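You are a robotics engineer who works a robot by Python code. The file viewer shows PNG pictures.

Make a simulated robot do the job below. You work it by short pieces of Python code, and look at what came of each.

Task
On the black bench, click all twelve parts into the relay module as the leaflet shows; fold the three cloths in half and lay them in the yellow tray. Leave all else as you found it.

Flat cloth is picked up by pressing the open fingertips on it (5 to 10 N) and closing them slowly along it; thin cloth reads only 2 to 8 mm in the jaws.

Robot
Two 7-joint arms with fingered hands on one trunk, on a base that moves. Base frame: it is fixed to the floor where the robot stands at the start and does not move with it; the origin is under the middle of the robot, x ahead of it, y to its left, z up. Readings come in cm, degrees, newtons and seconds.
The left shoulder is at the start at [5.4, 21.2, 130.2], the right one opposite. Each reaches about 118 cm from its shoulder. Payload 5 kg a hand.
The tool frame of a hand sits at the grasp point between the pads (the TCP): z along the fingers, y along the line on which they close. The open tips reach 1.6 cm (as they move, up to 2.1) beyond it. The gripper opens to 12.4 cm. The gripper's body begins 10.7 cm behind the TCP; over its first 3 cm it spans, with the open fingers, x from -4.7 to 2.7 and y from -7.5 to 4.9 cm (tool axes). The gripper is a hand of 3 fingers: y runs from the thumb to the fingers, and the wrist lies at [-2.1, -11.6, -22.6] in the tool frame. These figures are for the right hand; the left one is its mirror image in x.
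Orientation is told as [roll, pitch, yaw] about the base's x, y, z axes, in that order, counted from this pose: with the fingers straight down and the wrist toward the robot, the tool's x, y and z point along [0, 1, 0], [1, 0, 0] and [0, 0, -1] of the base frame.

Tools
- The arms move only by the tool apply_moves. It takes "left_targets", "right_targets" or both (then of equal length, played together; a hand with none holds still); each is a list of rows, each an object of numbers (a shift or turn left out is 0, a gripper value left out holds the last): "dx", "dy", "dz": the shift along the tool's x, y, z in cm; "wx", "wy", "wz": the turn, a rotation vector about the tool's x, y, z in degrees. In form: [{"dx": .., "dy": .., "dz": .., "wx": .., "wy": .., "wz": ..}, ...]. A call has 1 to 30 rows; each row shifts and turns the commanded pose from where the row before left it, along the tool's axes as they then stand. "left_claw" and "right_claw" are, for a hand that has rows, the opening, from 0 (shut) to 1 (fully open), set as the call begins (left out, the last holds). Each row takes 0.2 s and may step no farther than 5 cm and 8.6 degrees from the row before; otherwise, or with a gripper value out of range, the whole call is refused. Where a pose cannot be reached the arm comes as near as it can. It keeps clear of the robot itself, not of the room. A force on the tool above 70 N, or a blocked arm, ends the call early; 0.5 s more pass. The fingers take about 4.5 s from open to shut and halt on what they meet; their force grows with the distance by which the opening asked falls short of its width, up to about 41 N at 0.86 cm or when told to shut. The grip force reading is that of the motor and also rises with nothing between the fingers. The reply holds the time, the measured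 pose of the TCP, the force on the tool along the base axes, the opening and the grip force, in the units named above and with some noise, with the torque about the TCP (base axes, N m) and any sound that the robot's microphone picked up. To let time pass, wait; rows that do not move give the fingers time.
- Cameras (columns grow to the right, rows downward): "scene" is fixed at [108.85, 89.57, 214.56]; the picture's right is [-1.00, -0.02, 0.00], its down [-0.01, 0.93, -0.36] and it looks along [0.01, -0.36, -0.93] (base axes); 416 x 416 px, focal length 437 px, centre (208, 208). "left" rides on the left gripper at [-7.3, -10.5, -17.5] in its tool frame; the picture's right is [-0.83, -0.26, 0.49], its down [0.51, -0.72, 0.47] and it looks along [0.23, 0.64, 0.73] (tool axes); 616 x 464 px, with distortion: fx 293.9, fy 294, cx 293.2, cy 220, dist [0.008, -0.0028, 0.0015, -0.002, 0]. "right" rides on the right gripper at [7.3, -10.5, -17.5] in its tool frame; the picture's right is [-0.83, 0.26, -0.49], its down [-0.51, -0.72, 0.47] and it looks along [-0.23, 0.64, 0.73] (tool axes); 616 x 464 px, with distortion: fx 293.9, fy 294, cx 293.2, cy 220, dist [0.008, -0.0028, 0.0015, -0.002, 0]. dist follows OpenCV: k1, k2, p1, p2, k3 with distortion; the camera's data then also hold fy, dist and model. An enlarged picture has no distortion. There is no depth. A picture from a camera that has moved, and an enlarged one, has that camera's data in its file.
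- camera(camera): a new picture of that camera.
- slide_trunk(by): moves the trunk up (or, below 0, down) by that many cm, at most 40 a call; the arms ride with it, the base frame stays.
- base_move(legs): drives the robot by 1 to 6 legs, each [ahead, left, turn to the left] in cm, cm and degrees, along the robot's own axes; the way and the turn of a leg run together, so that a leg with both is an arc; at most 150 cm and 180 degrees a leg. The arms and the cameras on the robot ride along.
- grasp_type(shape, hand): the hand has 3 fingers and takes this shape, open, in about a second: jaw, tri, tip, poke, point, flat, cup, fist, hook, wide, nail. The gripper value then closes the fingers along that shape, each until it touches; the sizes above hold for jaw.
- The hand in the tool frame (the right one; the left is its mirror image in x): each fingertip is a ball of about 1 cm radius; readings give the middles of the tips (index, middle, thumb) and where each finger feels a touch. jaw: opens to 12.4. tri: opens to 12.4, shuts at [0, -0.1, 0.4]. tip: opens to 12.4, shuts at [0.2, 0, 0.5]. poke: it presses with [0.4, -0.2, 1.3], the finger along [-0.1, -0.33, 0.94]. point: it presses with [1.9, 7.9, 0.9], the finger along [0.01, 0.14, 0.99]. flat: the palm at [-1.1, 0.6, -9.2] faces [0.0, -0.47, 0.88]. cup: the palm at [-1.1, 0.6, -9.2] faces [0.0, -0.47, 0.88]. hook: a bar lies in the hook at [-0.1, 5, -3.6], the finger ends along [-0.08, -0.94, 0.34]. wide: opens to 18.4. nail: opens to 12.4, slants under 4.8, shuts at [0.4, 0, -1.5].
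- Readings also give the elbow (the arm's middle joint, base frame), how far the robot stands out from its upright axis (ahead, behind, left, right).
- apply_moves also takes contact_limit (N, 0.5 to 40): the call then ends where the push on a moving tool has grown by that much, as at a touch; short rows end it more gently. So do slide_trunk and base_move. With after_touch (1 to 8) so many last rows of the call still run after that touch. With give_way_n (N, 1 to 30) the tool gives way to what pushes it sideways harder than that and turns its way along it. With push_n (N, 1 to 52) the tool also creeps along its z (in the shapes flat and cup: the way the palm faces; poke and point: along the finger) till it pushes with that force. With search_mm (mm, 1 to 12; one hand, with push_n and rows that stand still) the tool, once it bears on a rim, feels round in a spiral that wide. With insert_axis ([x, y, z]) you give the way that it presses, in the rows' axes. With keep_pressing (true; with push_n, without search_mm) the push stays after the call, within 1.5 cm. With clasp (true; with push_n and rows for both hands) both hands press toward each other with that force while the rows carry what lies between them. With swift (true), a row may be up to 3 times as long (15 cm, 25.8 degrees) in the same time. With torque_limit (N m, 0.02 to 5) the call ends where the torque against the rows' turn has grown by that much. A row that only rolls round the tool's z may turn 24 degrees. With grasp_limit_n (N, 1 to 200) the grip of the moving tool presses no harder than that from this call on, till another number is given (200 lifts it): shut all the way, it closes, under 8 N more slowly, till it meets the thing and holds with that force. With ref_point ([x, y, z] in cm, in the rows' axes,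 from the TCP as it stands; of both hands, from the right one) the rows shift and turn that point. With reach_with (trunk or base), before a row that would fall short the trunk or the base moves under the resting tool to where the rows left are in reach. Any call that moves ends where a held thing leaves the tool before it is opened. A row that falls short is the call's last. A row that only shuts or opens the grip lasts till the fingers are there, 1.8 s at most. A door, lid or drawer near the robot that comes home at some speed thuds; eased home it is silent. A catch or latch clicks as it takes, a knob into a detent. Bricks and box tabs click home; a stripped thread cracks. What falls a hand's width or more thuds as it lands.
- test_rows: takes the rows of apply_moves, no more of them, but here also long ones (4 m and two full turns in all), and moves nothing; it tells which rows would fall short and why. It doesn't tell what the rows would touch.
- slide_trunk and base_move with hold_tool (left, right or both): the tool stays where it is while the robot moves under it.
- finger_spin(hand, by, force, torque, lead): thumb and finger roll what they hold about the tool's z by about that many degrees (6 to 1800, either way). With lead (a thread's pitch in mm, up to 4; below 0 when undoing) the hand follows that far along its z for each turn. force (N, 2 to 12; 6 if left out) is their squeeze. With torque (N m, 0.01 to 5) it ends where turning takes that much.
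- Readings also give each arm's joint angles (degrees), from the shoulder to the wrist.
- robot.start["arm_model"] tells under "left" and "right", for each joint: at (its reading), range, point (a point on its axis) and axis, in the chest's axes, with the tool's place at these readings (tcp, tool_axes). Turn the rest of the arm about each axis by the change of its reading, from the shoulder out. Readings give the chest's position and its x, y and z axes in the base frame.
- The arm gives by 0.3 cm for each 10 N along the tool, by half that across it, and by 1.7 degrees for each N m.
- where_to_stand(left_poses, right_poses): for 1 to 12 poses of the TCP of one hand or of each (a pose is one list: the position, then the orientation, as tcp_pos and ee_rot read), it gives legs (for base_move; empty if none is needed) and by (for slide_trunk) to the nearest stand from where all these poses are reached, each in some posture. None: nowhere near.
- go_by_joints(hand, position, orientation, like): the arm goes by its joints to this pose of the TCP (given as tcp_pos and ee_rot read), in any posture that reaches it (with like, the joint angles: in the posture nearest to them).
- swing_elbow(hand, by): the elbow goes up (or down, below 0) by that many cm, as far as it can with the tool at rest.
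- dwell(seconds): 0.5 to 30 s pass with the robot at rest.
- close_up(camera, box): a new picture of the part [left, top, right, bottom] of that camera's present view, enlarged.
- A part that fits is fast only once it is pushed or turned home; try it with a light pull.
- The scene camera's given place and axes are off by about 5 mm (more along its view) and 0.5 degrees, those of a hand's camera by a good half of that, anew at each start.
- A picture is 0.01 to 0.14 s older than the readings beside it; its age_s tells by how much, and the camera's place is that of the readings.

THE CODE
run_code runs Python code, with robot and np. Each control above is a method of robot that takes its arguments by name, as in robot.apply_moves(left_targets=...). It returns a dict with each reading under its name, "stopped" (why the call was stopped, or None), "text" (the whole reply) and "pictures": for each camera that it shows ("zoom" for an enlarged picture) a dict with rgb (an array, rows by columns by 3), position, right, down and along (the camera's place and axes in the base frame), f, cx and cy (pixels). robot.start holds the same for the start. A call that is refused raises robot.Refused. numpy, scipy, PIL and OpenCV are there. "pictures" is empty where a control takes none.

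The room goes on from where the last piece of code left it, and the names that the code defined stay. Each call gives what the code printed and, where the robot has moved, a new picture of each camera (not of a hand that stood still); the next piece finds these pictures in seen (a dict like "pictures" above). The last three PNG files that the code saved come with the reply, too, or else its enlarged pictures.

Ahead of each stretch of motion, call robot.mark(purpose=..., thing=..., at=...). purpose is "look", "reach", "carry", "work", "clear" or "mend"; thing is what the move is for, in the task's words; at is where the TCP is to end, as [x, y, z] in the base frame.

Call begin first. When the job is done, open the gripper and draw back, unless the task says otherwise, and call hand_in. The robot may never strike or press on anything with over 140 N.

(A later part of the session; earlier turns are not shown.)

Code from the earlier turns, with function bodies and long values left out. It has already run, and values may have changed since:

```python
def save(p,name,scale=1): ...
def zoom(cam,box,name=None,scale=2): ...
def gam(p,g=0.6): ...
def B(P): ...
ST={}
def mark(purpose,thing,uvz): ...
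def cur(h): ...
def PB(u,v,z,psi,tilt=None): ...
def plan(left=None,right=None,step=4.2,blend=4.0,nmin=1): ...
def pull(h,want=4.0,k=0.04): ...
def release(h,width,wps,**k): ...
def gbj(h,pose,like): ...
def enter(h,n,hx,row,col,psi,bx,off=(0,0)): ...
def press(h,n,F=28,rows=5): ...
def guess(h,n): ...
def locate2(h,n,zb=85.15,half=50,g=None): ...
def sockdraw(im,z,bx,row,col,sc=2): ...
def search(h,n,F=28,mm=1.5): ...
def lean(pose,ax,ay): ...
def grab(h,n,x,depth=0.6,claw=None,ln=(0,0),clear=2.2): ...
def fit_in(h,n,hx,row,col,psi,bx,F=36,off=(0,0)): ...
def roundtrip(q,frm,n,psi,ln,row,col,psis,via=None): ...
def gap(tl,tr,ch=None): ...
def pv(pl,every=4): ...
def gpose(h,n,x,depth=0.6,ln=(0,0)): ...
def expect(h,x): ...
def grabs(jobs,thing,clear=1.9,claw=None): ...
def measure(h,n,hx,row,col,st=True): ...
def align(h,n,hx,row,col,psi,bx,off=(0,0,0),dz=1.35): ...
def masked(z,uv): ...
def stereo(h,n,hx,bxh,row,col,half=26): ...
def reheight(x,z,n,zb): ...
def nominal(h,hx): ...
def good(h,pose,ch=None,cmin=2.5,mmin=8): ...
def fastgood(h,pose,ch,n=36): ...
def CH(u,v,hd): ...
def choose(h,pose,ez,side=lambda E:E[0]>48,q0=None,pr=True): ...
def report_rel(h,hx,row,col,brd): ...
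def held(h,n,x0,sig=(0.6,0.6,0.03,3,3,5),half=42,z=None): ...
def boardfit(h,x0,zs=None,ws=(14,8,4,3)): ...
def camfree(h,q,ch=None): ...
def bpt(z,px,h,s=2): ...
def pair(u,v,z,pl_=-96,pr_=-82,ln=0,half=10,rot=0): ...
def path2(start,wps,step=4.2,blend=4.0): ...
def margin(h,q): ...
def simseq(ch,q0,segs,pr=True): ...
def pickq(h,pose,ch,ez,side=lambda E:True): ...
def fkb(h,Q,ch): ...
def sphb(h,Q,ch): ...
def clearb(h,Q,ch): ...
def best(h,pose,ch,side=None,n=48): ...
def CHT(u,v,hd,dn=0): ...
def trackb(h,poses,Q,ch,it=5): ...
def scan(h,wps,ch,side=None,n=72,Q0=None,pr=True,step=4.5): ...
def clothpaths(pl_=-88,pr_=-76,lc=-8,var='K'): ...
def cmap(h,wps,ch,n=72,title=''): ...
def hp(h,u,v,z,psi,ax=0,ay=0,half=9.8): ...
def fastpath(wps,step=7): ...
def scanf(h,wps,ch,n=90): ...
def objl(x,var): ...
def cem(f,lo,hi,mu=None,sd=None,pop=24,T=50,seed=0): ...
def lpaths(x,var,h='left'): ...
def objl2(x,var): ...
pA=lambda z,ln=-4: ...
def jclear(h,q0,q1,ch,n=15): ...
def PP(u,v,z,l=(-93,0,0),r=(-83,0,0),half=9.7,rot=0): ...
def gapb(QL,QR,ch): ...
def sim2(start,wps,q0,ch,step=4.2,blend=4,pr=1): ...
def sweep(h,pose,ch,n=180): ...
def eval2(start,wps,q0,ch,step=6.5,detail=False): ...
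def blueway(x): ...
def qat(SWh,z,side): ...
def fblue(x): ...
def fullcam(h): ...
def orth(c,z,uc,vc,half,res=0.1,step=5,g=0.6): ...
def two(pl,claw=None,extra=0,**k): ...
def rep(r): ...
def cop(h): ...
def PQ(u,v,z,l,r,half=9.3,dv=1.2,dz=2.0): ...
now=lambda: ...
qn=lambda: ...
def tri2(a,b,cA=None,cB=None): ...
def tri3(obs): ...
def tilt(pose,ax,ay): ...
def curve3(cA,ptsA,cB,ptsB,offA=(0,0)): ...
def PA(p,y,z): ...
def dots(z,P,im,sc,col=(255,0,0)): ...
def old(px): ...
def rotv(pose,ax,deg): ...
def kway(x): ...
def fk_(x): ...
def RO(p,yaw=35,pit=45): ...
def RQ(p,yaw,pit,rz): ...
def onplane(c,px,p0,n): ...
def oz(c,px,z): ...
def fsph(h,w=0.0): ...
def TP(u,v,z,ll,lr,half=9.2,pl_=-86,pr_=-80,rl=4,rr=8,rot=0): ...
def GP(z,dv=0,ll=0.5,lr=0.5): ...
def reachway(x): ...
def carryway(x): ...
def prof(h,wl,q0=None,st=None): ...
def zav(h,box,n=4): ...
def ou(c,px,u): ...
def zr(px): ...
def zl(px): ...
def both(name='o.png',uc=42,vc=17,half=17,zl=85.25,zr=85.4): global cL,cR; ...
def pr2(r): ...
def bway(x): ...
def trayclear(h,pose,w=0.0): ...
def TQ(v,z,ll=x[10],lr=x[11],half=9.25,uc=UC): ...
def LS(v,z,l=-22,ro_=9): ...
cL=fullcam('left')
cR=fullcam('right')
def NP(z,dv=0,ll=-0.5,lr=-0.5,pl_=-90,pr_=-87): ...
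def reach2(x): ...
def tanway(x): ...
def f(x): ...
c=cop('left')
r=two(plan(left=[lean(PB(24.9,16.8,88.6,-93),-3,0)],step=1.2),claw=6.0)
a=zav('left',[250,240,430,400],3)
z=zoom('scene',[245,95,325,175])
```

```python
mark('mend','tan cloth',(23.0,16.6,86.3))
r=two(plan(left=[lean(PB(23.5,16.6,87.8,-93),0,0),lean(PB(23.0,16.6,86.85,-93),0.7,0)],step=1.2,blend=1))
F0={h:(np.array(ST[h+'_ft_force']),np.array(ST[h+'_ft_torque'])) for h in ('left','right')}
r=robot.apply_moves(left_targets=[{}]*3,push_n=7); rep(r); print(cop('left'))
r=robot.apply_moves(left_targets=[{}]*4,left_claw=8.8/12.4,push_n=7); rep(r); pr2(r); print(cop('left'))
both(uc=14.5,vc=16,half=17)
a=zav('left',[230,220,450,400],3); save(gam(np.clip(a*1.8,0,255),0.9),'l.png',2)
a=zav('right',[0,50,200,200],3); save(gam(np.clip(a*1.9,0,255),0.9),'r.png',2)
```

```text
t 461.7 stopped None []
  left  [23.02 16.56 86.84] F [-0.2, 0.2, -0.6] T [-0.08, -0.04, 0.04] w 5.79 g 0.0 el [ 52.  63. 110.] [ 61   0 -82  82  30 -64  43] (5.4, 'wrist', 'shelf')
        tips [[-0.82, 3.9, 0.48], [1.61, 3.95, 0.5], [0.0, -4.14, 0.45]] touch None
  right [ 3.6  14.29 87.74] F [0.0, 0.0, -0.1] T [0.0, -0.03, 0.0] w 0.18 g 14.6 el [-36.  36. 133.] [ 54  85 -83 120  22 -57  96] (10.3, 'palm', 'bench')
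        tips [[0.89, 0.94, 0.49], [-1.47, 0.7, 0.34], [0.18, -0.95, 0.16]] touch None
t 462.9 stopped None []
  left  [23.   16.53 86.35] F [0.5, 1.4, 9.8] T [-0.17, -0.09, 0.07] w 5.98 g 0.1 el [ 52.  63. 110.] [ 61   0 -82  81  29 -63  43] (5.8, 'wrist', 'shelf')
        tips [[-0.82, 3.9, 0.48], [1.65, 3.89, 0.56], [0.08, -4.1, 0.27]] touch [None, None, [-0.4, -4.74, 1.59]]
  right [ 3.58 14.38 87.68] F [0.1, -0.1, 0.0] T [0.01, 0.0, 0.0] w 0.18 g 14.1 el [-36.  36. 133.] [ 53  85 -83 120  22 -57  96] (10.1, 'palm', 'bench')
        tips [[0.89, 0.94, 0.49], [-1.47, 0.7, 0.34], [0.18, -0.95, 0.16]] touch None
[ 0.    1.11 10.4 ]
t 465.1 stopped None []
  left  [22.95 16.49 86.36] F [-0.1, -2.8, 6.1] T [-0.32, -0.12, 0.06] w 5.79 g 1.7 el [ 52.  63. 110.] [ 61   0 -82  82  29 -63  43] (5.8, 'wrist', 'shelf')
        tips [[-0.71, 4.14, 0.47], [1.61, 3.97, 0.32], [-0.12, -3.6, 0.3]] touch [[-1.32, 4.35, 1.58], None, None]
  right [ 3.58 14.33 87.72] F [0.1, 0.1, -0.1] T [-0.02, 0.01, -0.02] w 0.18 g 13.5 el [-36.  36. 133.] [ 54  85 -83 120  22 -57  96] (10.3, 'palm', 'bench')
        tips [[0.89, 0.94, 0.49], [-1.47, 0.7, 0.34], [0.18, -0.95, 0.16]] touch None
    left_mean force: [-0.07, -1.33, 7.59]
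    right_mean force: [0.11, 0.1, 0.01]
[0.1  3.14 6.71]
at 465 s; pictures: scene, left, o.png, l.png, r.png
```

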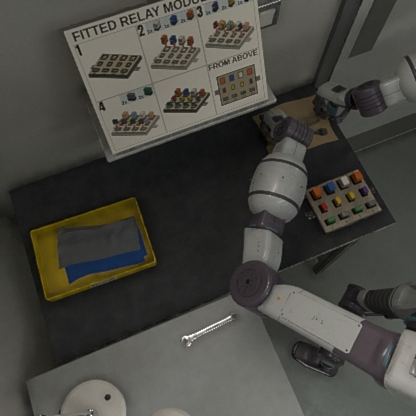

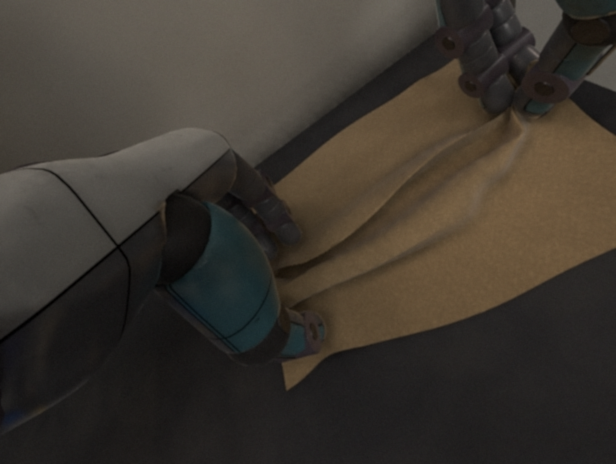

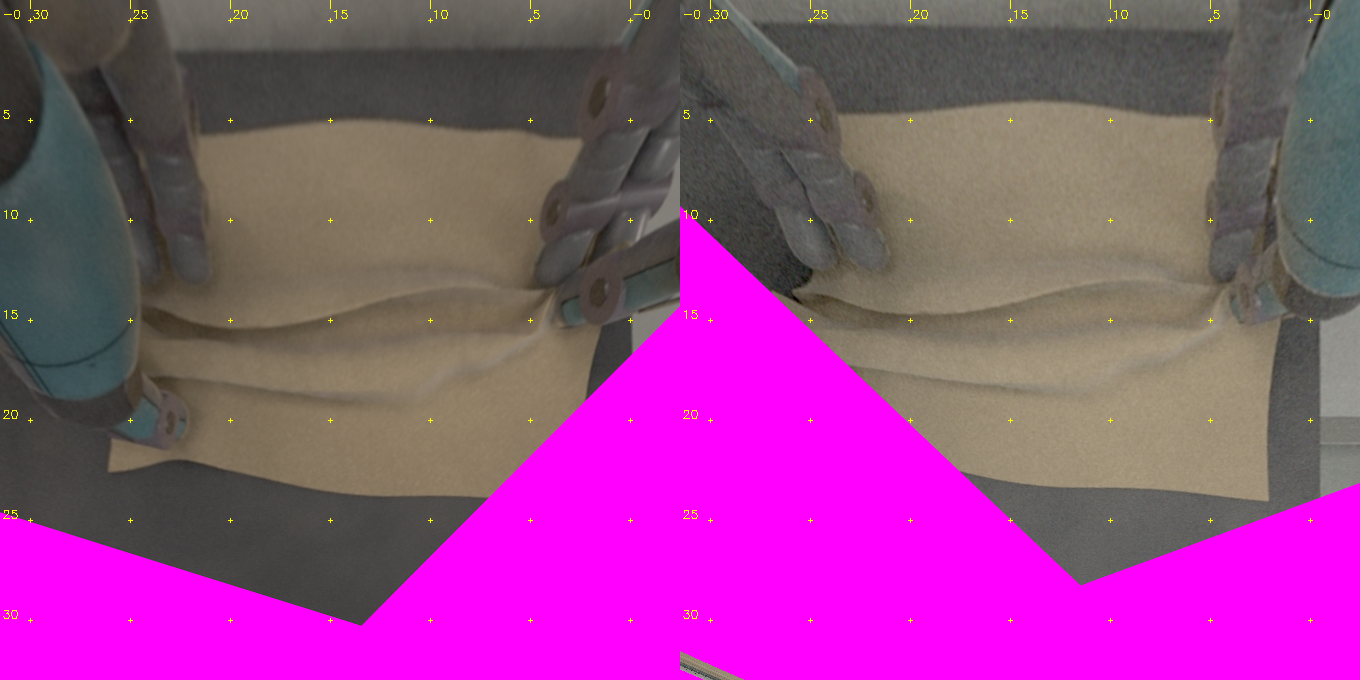

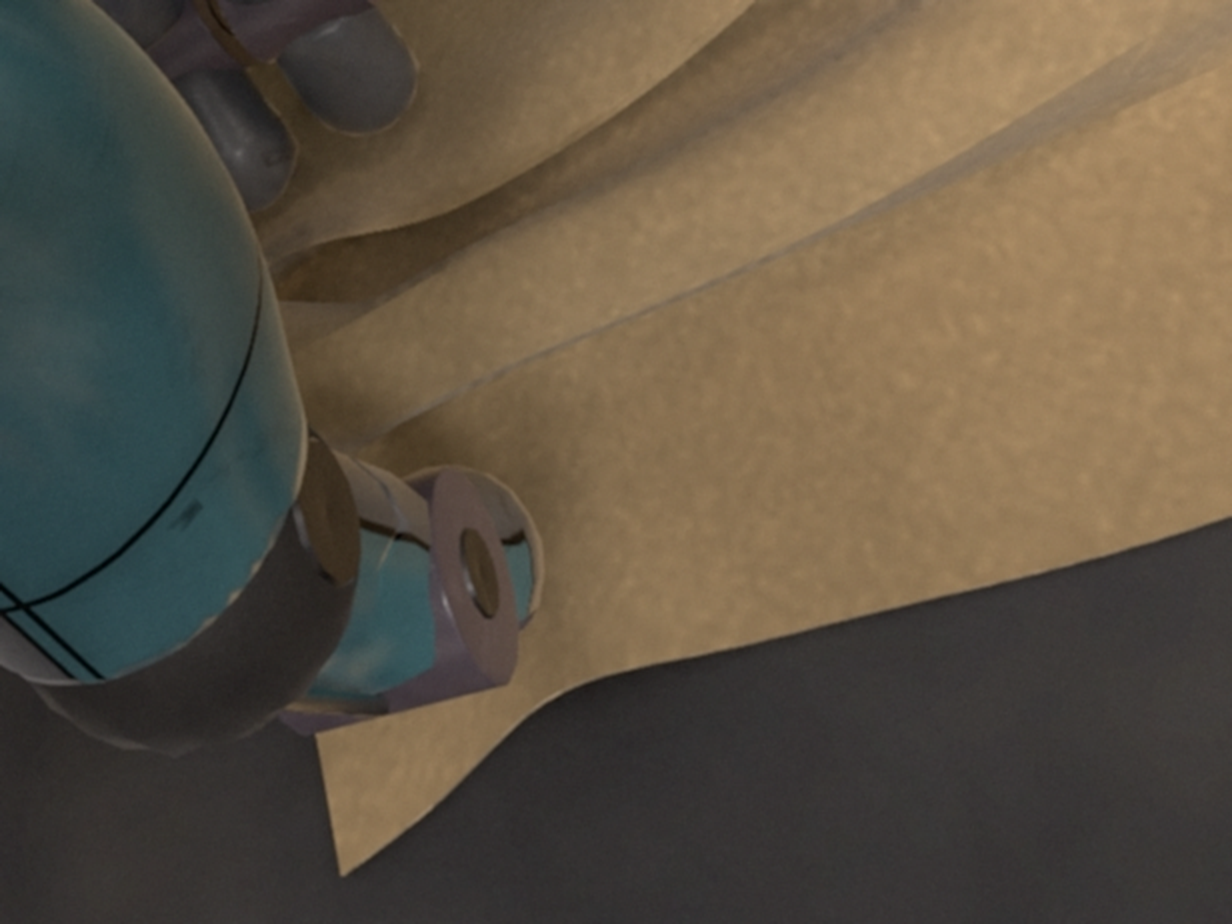

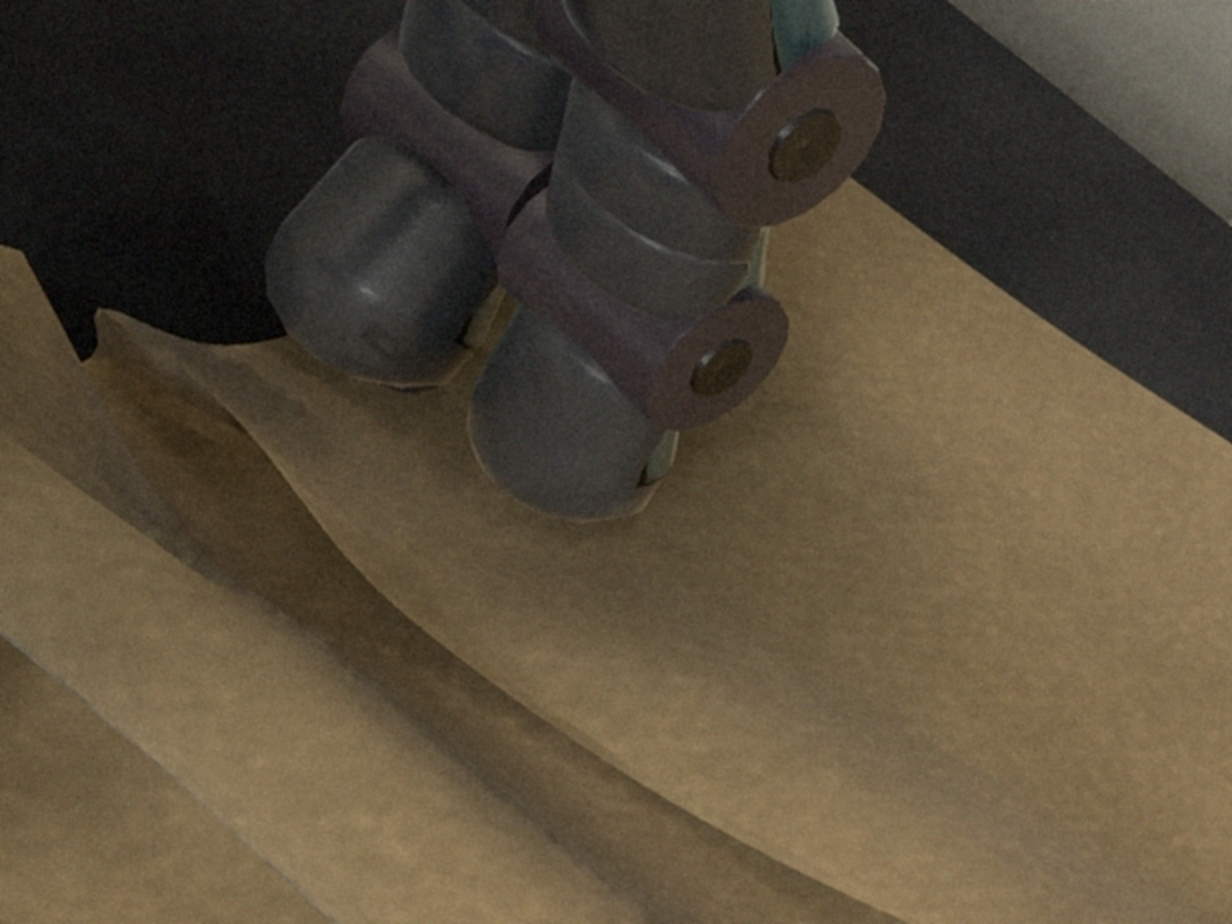

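```python
import inspect
both(uc=14.5,vc=16,half=17)
for h in ('left','right'):
    print(h,np.round(B(cur(h)[0]),2),ST[h+'_ee_rot'],ST[h+'_ft_force'],ST[h+'_width'],ST[h+'_fingertips'],F0[h])
pl=robot.camera(camera='left')['pictures']['left']
save(gam(pl['rgb'],0.8),'l.png')
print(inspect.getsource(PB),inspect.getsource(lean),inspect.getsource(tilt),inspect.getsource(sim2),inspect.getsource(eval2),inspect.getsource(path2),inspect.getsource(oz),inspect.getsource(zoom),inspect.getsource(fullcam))
```

```text
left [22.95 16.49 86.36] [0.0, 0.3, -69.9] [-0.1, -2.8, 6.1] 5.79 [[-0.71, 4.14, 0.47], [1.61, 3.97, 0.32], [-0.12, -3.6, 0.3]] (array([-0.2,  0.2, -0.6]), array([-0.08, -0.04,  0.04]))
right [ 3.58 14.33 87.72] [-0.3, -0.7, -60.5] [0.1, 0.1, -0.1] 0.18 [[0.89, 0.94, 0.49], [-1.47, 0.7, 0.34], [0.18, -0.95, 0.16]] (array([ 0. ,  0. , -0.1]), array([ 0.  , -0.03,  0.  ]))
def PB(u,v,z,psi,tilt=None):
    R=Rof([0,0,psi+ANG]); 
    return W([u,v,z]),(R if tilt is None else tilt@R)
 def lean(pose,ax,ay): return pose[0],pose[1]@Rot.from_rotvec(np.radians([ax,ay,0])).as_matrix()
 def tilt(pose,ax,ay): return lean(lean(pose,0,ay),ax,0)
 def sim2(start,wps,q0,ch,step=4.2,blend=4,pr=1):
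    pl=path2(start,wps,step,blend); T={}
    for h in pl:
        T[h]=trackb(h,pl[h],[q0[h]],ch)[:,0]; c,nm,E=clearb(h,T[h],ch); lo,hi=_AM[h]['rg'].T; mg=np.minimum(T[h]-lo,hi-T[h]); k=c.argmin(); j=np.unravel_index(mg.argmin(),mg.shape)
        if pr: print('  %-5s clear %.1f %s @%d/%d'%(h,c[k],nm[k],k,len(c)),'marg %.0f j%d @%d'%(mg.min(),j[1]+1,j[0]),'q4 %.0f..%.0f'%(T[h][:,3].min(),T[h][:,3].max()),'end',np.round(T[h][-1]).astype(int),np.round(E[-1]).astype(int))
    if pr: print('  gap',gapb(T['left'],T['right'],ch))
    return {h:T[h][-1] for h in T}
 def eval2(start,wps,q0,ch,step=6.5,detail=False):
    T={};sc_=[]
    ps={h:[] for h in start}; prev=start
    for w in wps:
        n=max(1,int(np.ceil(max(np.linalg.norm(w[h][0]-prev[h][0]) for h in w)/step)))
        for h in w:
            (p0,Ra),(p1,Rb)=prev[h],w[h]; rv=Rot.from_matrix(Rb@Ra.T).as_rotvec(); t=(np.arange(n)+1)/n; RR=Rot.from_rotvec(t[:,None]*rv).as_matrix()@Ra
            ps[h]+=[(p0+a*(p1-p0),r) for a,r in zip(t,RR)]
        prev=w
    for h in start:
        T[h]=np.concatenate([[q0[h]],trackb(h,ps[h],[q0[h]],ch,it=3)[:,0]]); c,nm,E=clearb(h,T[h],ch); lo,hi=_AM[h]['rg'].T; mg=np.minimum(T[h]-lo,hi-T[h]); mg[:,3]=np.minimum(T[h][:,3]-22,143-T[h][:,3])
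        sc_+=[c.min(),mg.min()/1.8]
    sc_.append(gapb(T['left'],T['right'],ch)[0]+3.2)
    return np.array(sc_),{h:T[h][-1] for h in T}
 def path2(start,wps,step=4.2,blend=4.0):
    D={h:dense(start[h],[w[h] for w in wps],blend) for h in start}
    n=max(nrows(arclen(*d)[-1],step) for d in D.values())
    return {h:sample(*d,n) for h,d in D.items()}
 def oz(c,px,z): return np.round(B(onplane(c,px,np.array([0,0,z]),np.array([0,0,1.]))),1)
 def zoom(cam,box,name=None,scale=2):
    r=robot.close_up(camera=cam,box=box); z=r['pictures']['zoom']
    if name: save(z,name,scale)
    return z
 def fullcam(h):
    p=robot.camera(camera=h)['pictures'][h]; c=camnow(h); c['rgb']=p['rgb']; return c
at 465 s; pictures: o.png, l.png
```

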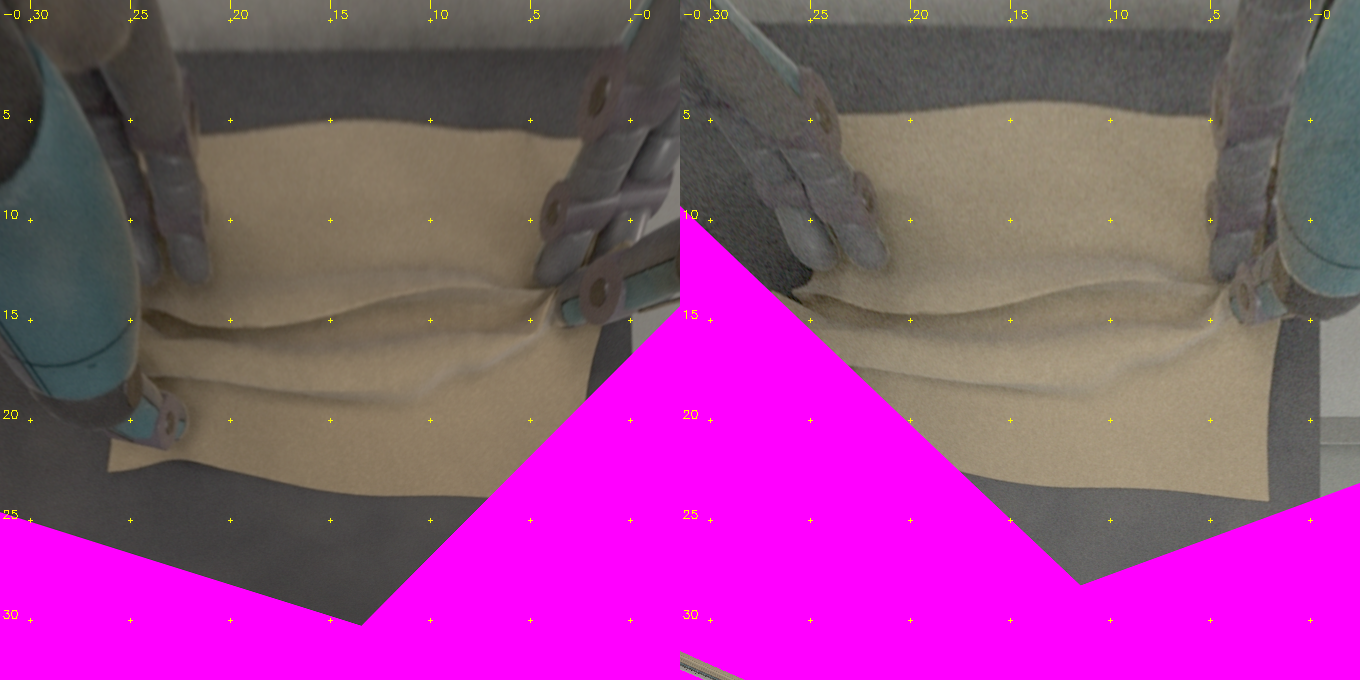

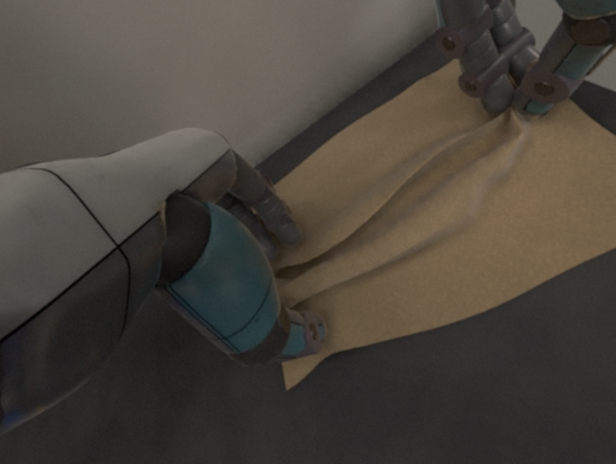

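```python
a=zav('left',[230,200,390,400],3); save(gam(a.astype(np.uint8),0.7),'a.png')
pr_=robot.camera(camera='right')['pictures']['right']; save(gam(pr_['rgb'],0.6),'r.png')
z=zoom('scene',[215,170,345,300]); save(gam(z['rgb'],0.6),'s.png')
```

```text
at 465 s; pictures: a.png, r.png, s.png
```

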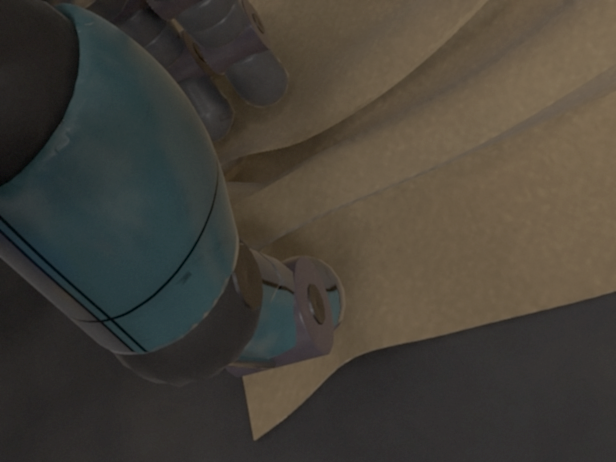

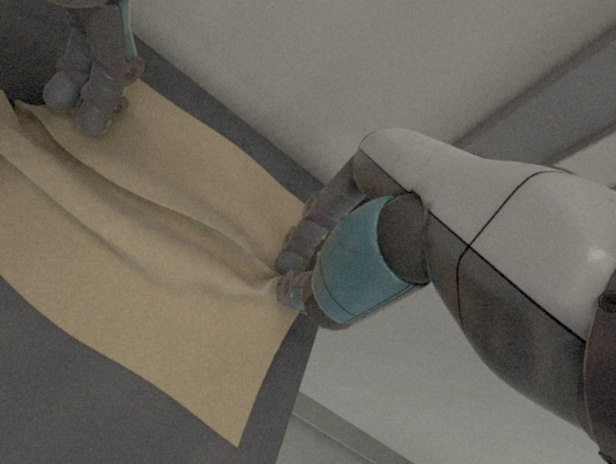

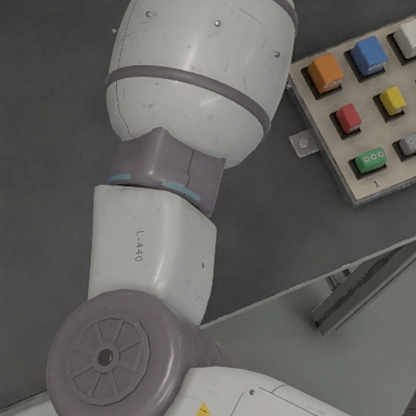

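```python
a=zav('right',[0,50,160,170],6); save(gam(a.astype(np.uint8),0.6),'a.png',2)
a=zav('left',[255,235,355,335],6); save(gam(a.astype(np.uint8),0.55),'b.png',2)
print(B(cL['position']),B(cR['position']))
```

```text
[ 16.24  27.32 103.83] [  9.73  25.75 105.07]
at 465 s; pictures: a.png, b.png
```

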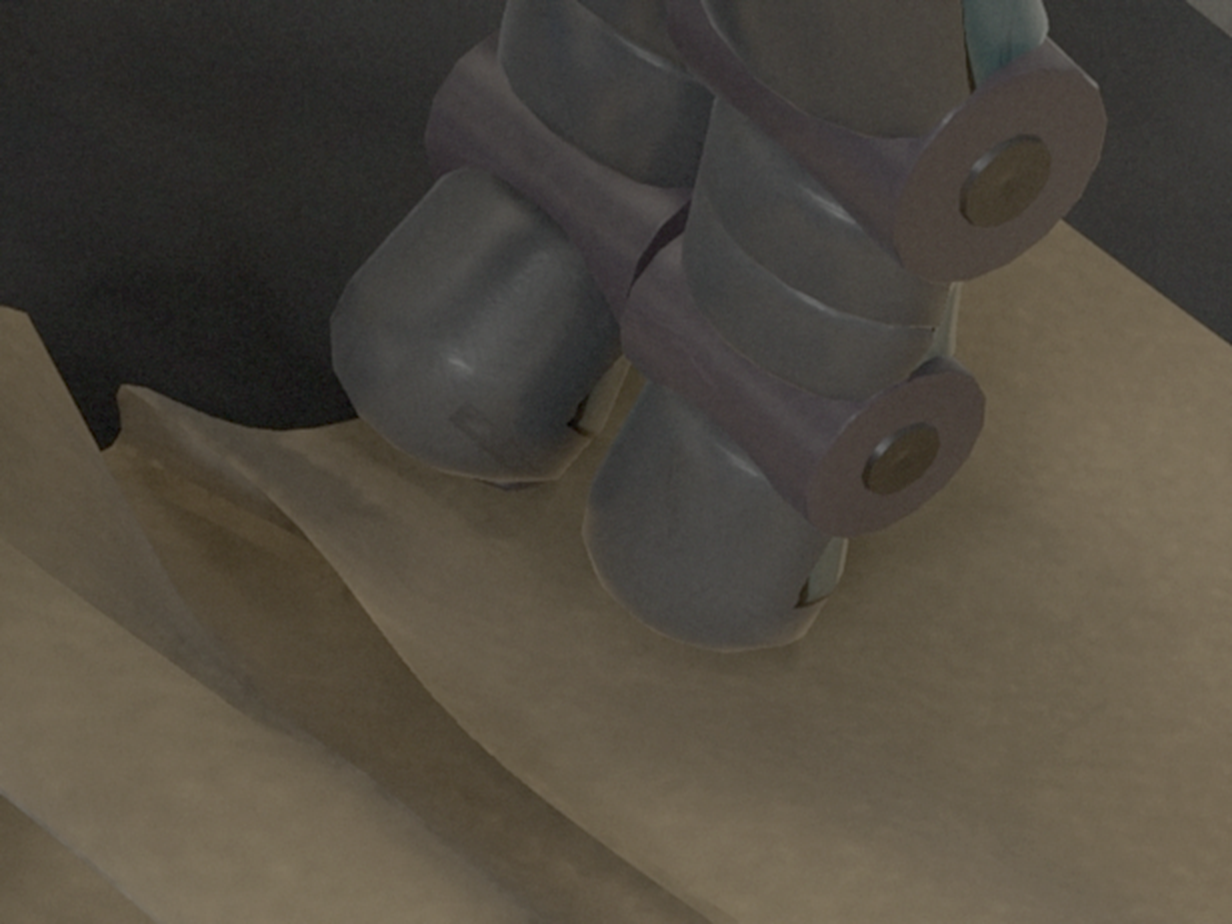

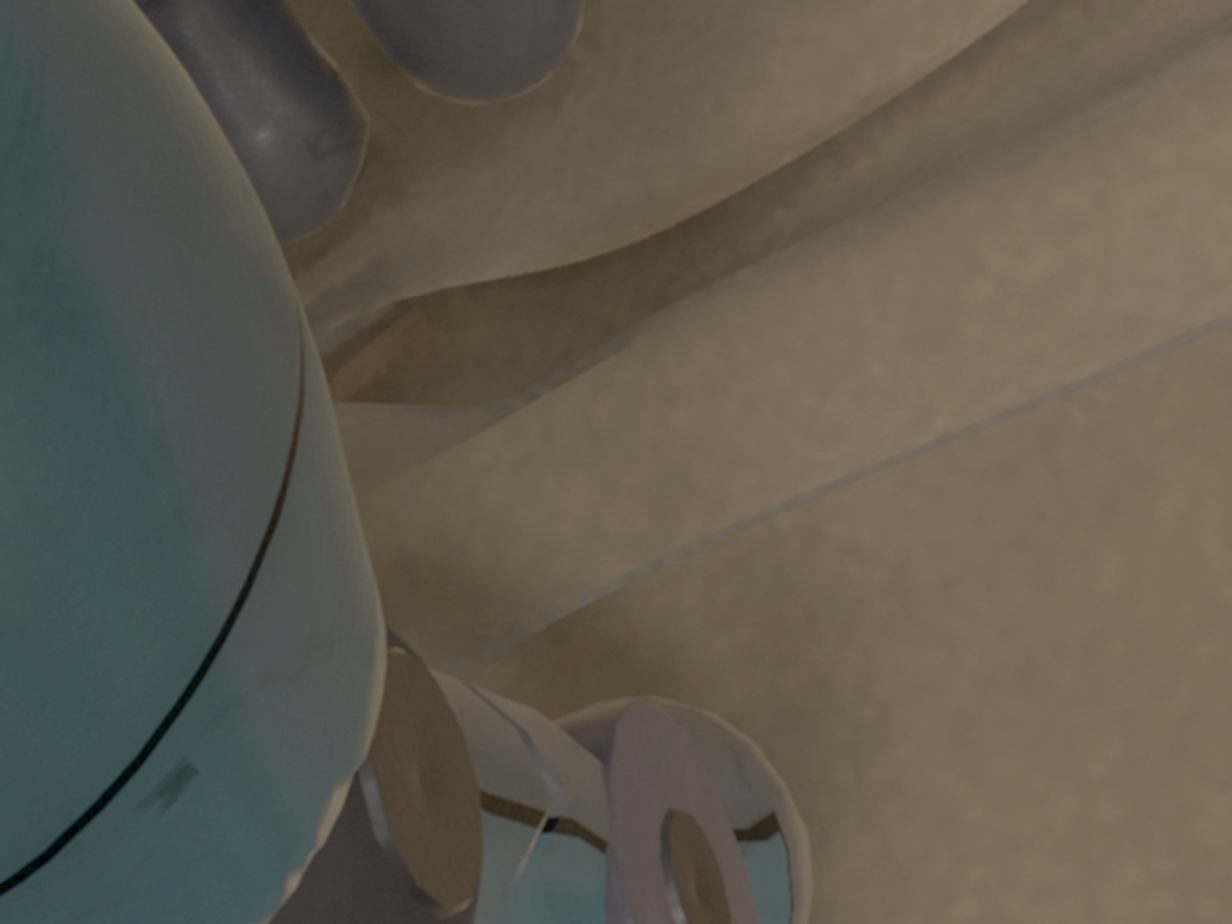

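```python
mark('work','tan cloth',[23.2,16.3,86.6])
tgt=tilt(PB(23.2,16.3,86.58,-93),0.5,0)
pl=plan(left=[tgt]); r=two(pl,claw=5.4)
r=robot.apply_moves(left_targets=[{}]*7,left_claw=2.0/12.4); rep(r); pr2(r)
both(uc=14.5,vc=16,half=17)
a=zav('right',[0,50,160,170],4); save(gam(a.astype(np.uint8),0.6),'a.png',1)
a=zav('left',[245,225,365,345],4); save(gam(a.astype(np.uint8),0.55),'b.png',1)
```

```text
t 465.9 stopped None []
  left  [23.22 16.32 86.28] F [-0.3, -1.4, 1.3] T [-0.23, -0.11, 0.06] w 4.5 g 6.2 el [ 52.  63. 110.] [ 61   0 -82  81  30 -63  42] (5.6, 'wrist', 'shelf')
        tips [[-0.81, 2.97, 0.37], [1.62, 3.25, 0.42], [-0.08, -2.21, 0.11]] touch [[-1.4, 3.12, 1.51], None, None]
  right [ 3.62 14.28 87.75] F [0.3, -0.1, -0.1] T [0.02, 0.02, -0.01] w 0.18 g 14.2 el [-36.  36. 133.] [ 54  85 -83 120  22 -57  96] (10.3, 'palm', 'bench')
        tips [[0.89, 0.94, 0.49], [-1.47, 0.7, 0.34], [0.18, -0.95, 0.16]] touch None
t 468.8 stopped stopped in row 7 (left hand): the held thing left the tool; the commanded pose is now the measured one []
  left  [23.29 16.46 86.43] F [-0.9, 1.2, 0.8] T [-0.11, -0.08, 0.04] w 2.27 g 0.0 el [ 52.  63. 110.] [ 61   0 -82  81  30 -63  42] (5.5, 'wrist', 'shelf')
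        tips [[-0.82, 2.09, 0.5], [1.62, 2.2, 0.49], [0.02, -2.1, 0.27]] touch None
  right [ 3.6  14.31 87.75] F [0.2, 0.1, -0.2] T [-0.02, 0.01, -0.02] w 0.18 g 14.1 el [-36.  36. 133.] [ 54  85 -83 120  22 -57  96] (10.3, 'palm', 'bench')
        tips [[0.89, 0.94, 0.49], [-1.47, 0.7, 0.34], [0.18, -0.95, 0.16]] touch None
    left_mean force: [-0.64, 0.29, 1.25]
    right_mean force: [0.31, 0.18, -0.05]
at 469 s; pictures: scene, left, o.png, a.png, b.png
```

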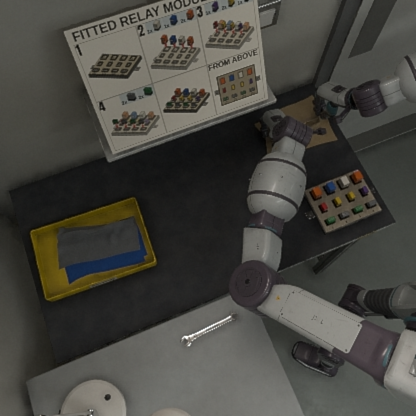

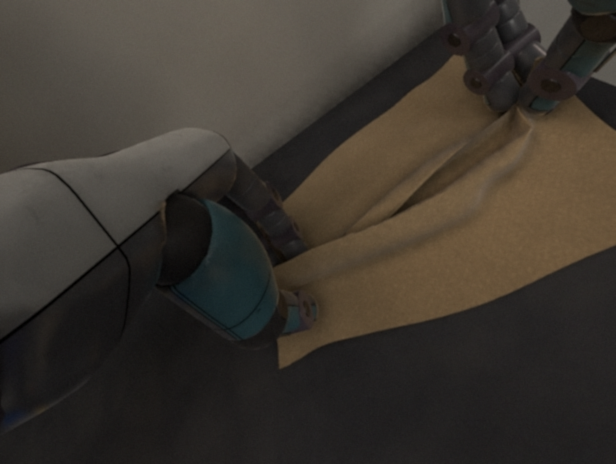

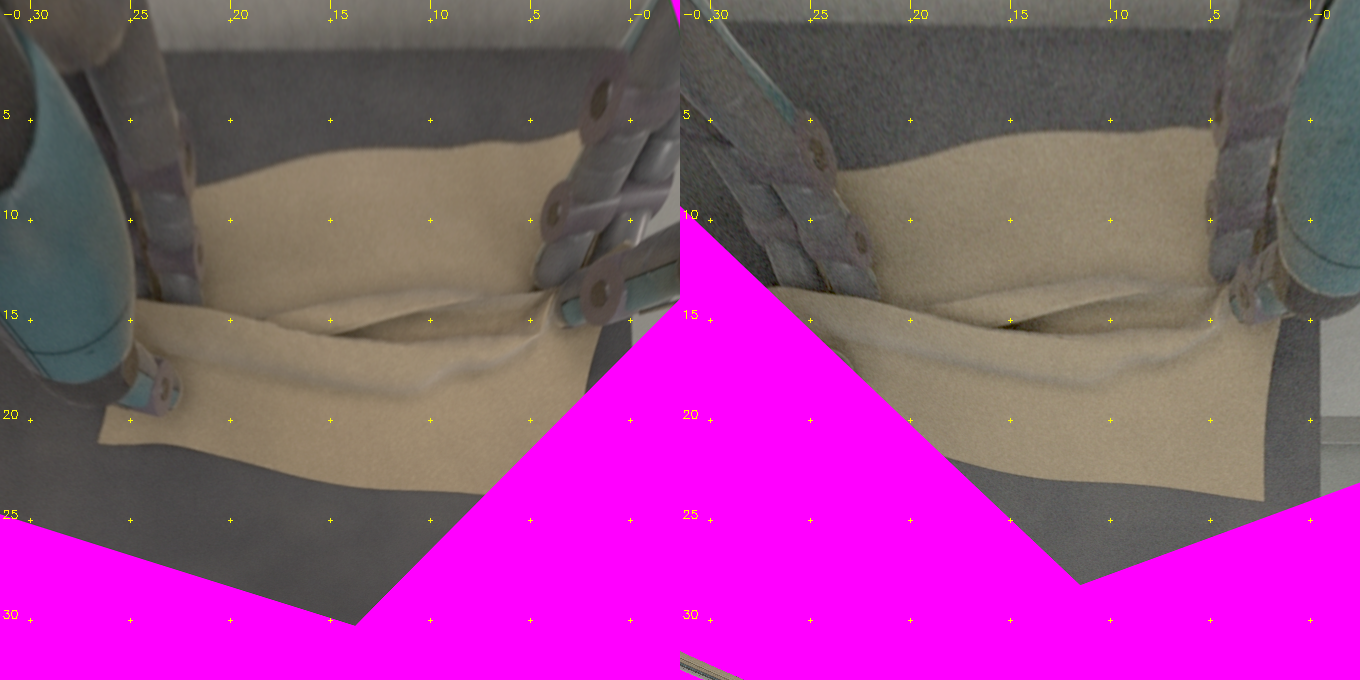

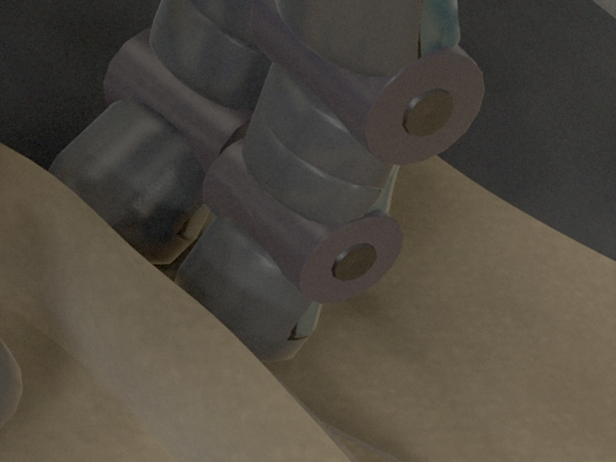

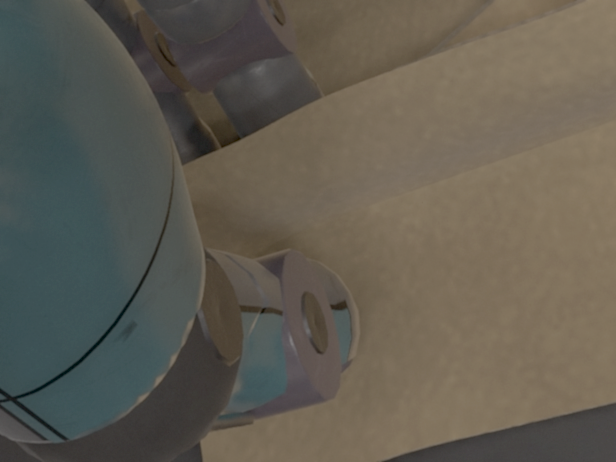

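```python
mark('work','tan cloth',[23.3,16.4,86.35])
r=robot.apply_moves(left_targets=[{'dz':0.08}]+[{}]*7,left_claw=0.0,grasp_limit_n=14); rep(r); pr2(r)
both(uc=14.5,vc=16,half=17)
a=zav('right',[0,50,160,170],4); save(gam(a.astype(np.uint8),0.6),'a.png',1)
a=zav('left',[245,225,365,345],4); save(gam(a.astype(np.uint8),0.55),'b.png',1)
```

```text
t 472.1 stopped None []
  left  [23.28 16.36 86.48] F [-0.4, -0.8, 3.7] T [-0.09, -0.14, 0.03] w 0.0 g 13.7 el [ 52.  63. 110.] [ 61   0 -82  81  30 -63  42] (5.5, 'wrist', 'shelf')
        tips [[-0.95, 1.16, 0.46], [1.56, 0.67, 0.61], [-0.1, -0.85, 0.4]] touch None
  right [ 3.59 14.31 87.75] F [0.2, 0.3, -0.1] T [-0.04, 0.0, -0.02] w 0.18 g 14.5 el [-36.  36. 133.] [ 54  85 -83 120  22 -57  96] (10.3, 'palm', 'bench')
        tips [[0.89, 0.94, 0.49], [-1.47, 0.7, 0.34], [0.18, -0.95, 0.16]] touch None
    left_mean force: [-0.29, -0.75, 3.7]
    right_mean force: [0.17, 0.18, -0.03]
at 472 s; pictures: scene, left, o.png, a.png, b.png
```

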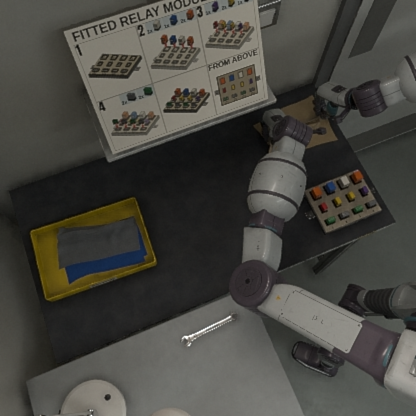

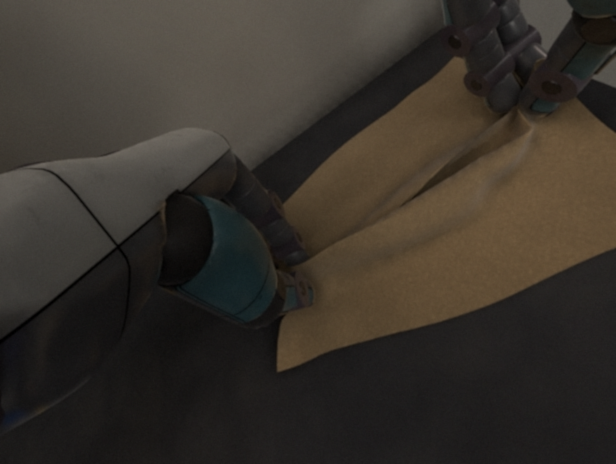

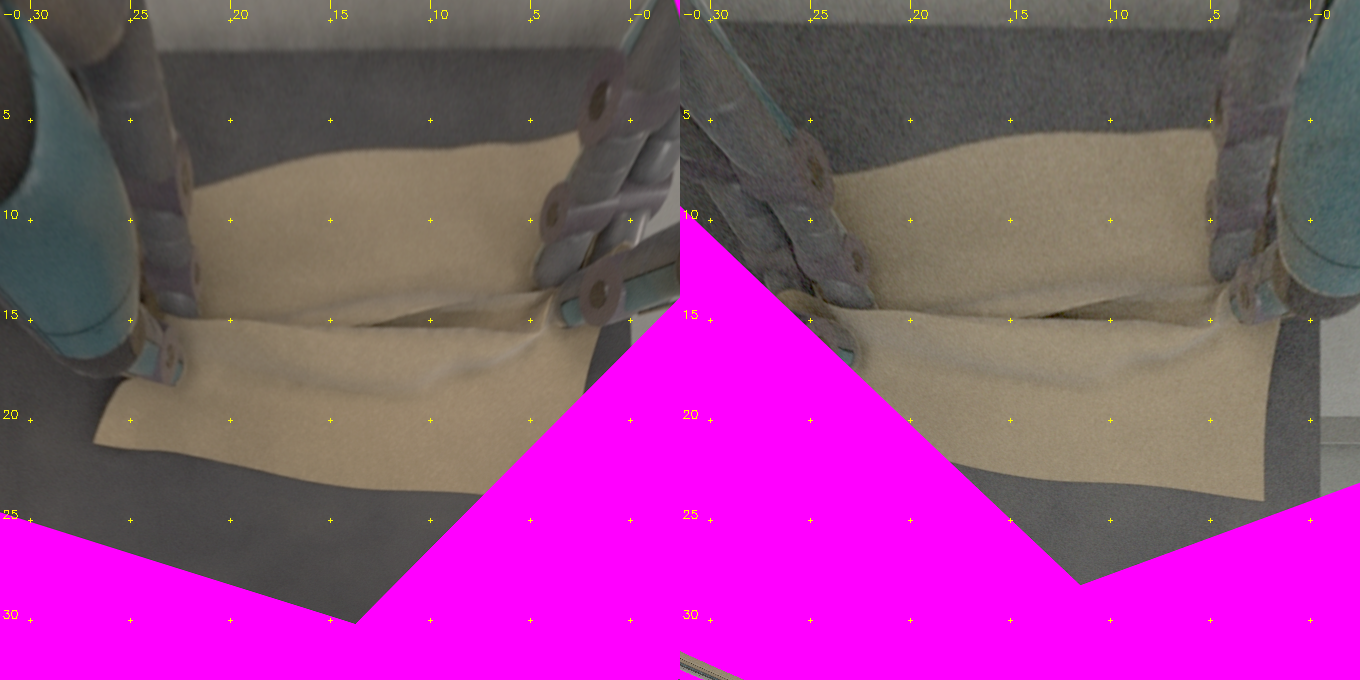

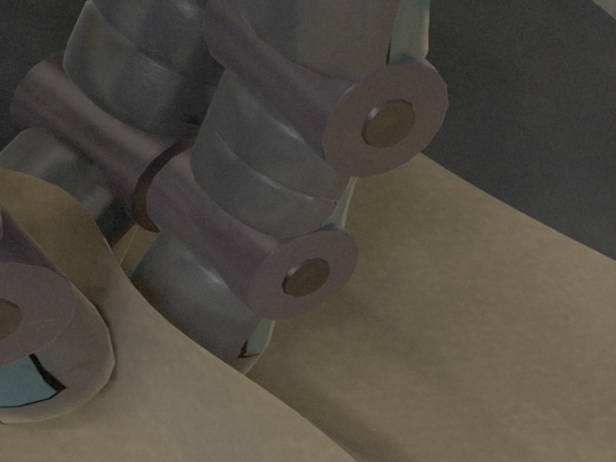

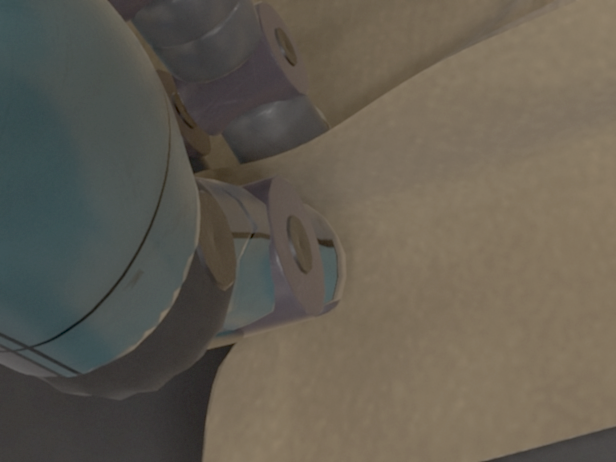

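```python
mark('carry','tan cloth',[23.2,16.6,89.8])
pl=plan(left=[tilt(PB(23.25,16.45,88,-93),0.5,0),tilt(PB(23.2,16.6,89.8,-92),0.5,0)],right=[PB(3.62,14.5,88.7,-83.3),PB(3.7,14.9,89.9,-83.3)],step=1.0,blend=1)
r=two(pl)
both(uc=14.5,vc=16,half=17)
a=zav('right',[0,20,200,170],4); save(gam(a.astype(np.uint8),0.6),'a.png',1)
a=zav('left',[215,205,415,405],4); save(gam(a.astype(np.uint8),0.55),'b.png',1)
```

```text
t 473.7 stopped None []
  left  [23.2  16.61 89.59] F [-0.7, 0.3, -1.1] T [-0.13, -0.11, 0.05] w 0.0 g 14.2 el [ 53.  63. 111.] [ 62   0 -80  84  30 -67  43] (3.4, 'wrist', 'shelf')
        tips [[-0.95, 1.16, 0.46], [1.63, 0.57, 0.48], [-0.1, -0.85, 0.4]] touch None
  right [ 3.72 14.84 89.97] F [0.0, 0.2, -0.2] T [-0.04, -0.05, 0.0] w 0.18 g 13.8 el [-37.  37. 134.] [ 54  87 -82 122  25 -58  94] (12.4, 'palm', 'wall')
        tips [[0.89, 0.94, 0.49], [-1.47, 0.7, 0.34], [0.18, -0.95, 0.16]] touch None
at 474 s; pictures: scene, right, left, o.png, a.png, b.png
```

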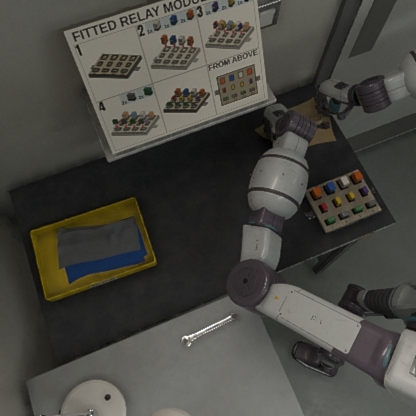

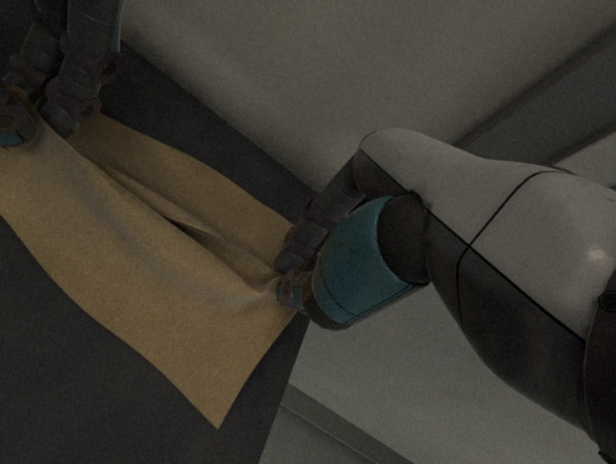

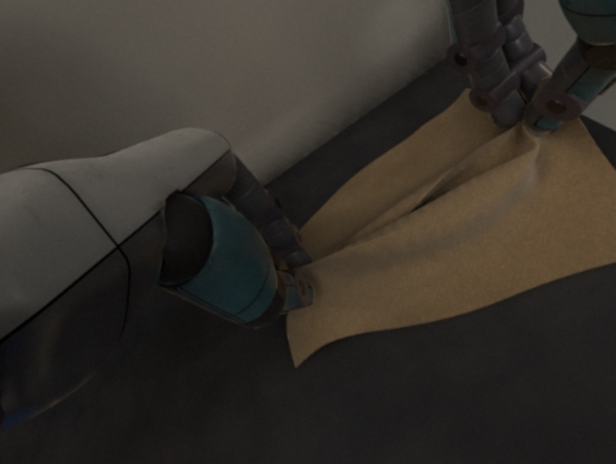

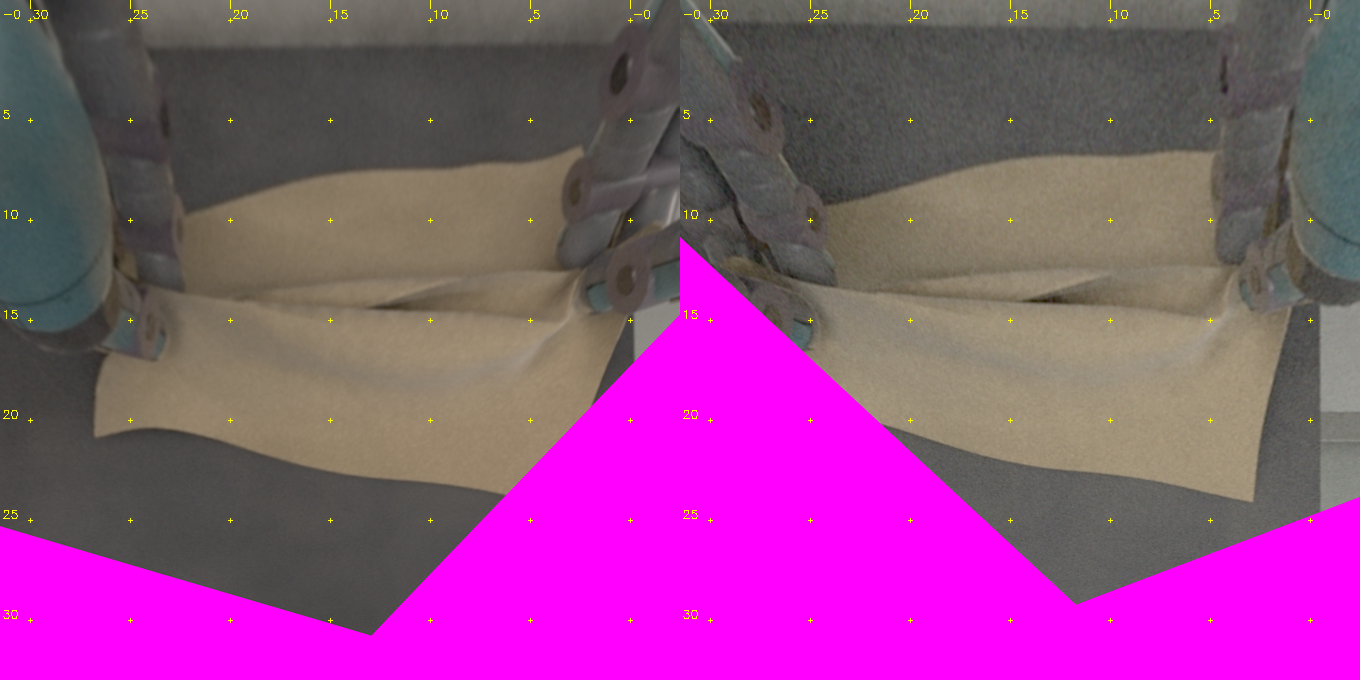

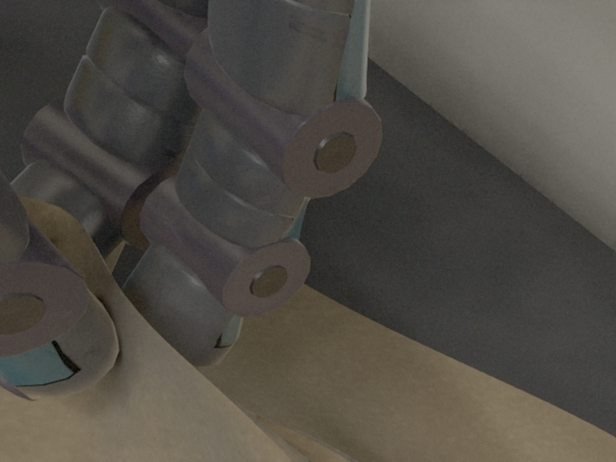

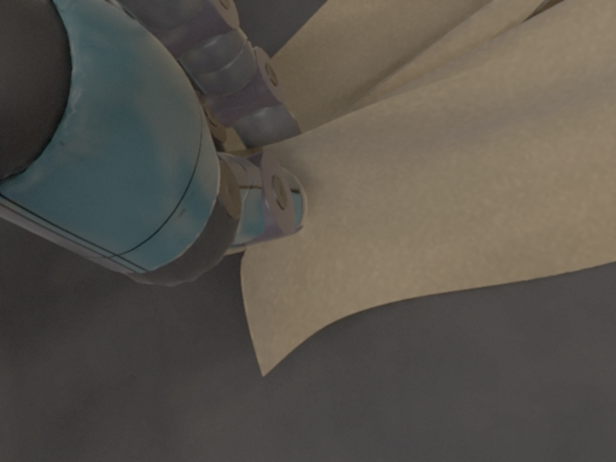

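```python
z=zoom('scene',[245,90,345,170]); zz=np.mean([zoom('scene',[245,90,345,170])['rgb'].astype(float) for i in range(4)],0); save(gam(zz.astype(np.uint8),0.55),'s.png',2)
a=zav('right',[0,70,300,320],6); save(gam(a.astype(np.uint8),0.6),'a.png',2)
a=zav('left',[260,80,600,380],4); save(gam(a.astype(np.uint8),0.7),'b.png',2)
```

```text
at 474 s; pictures: s.png, a.png, b.png
```

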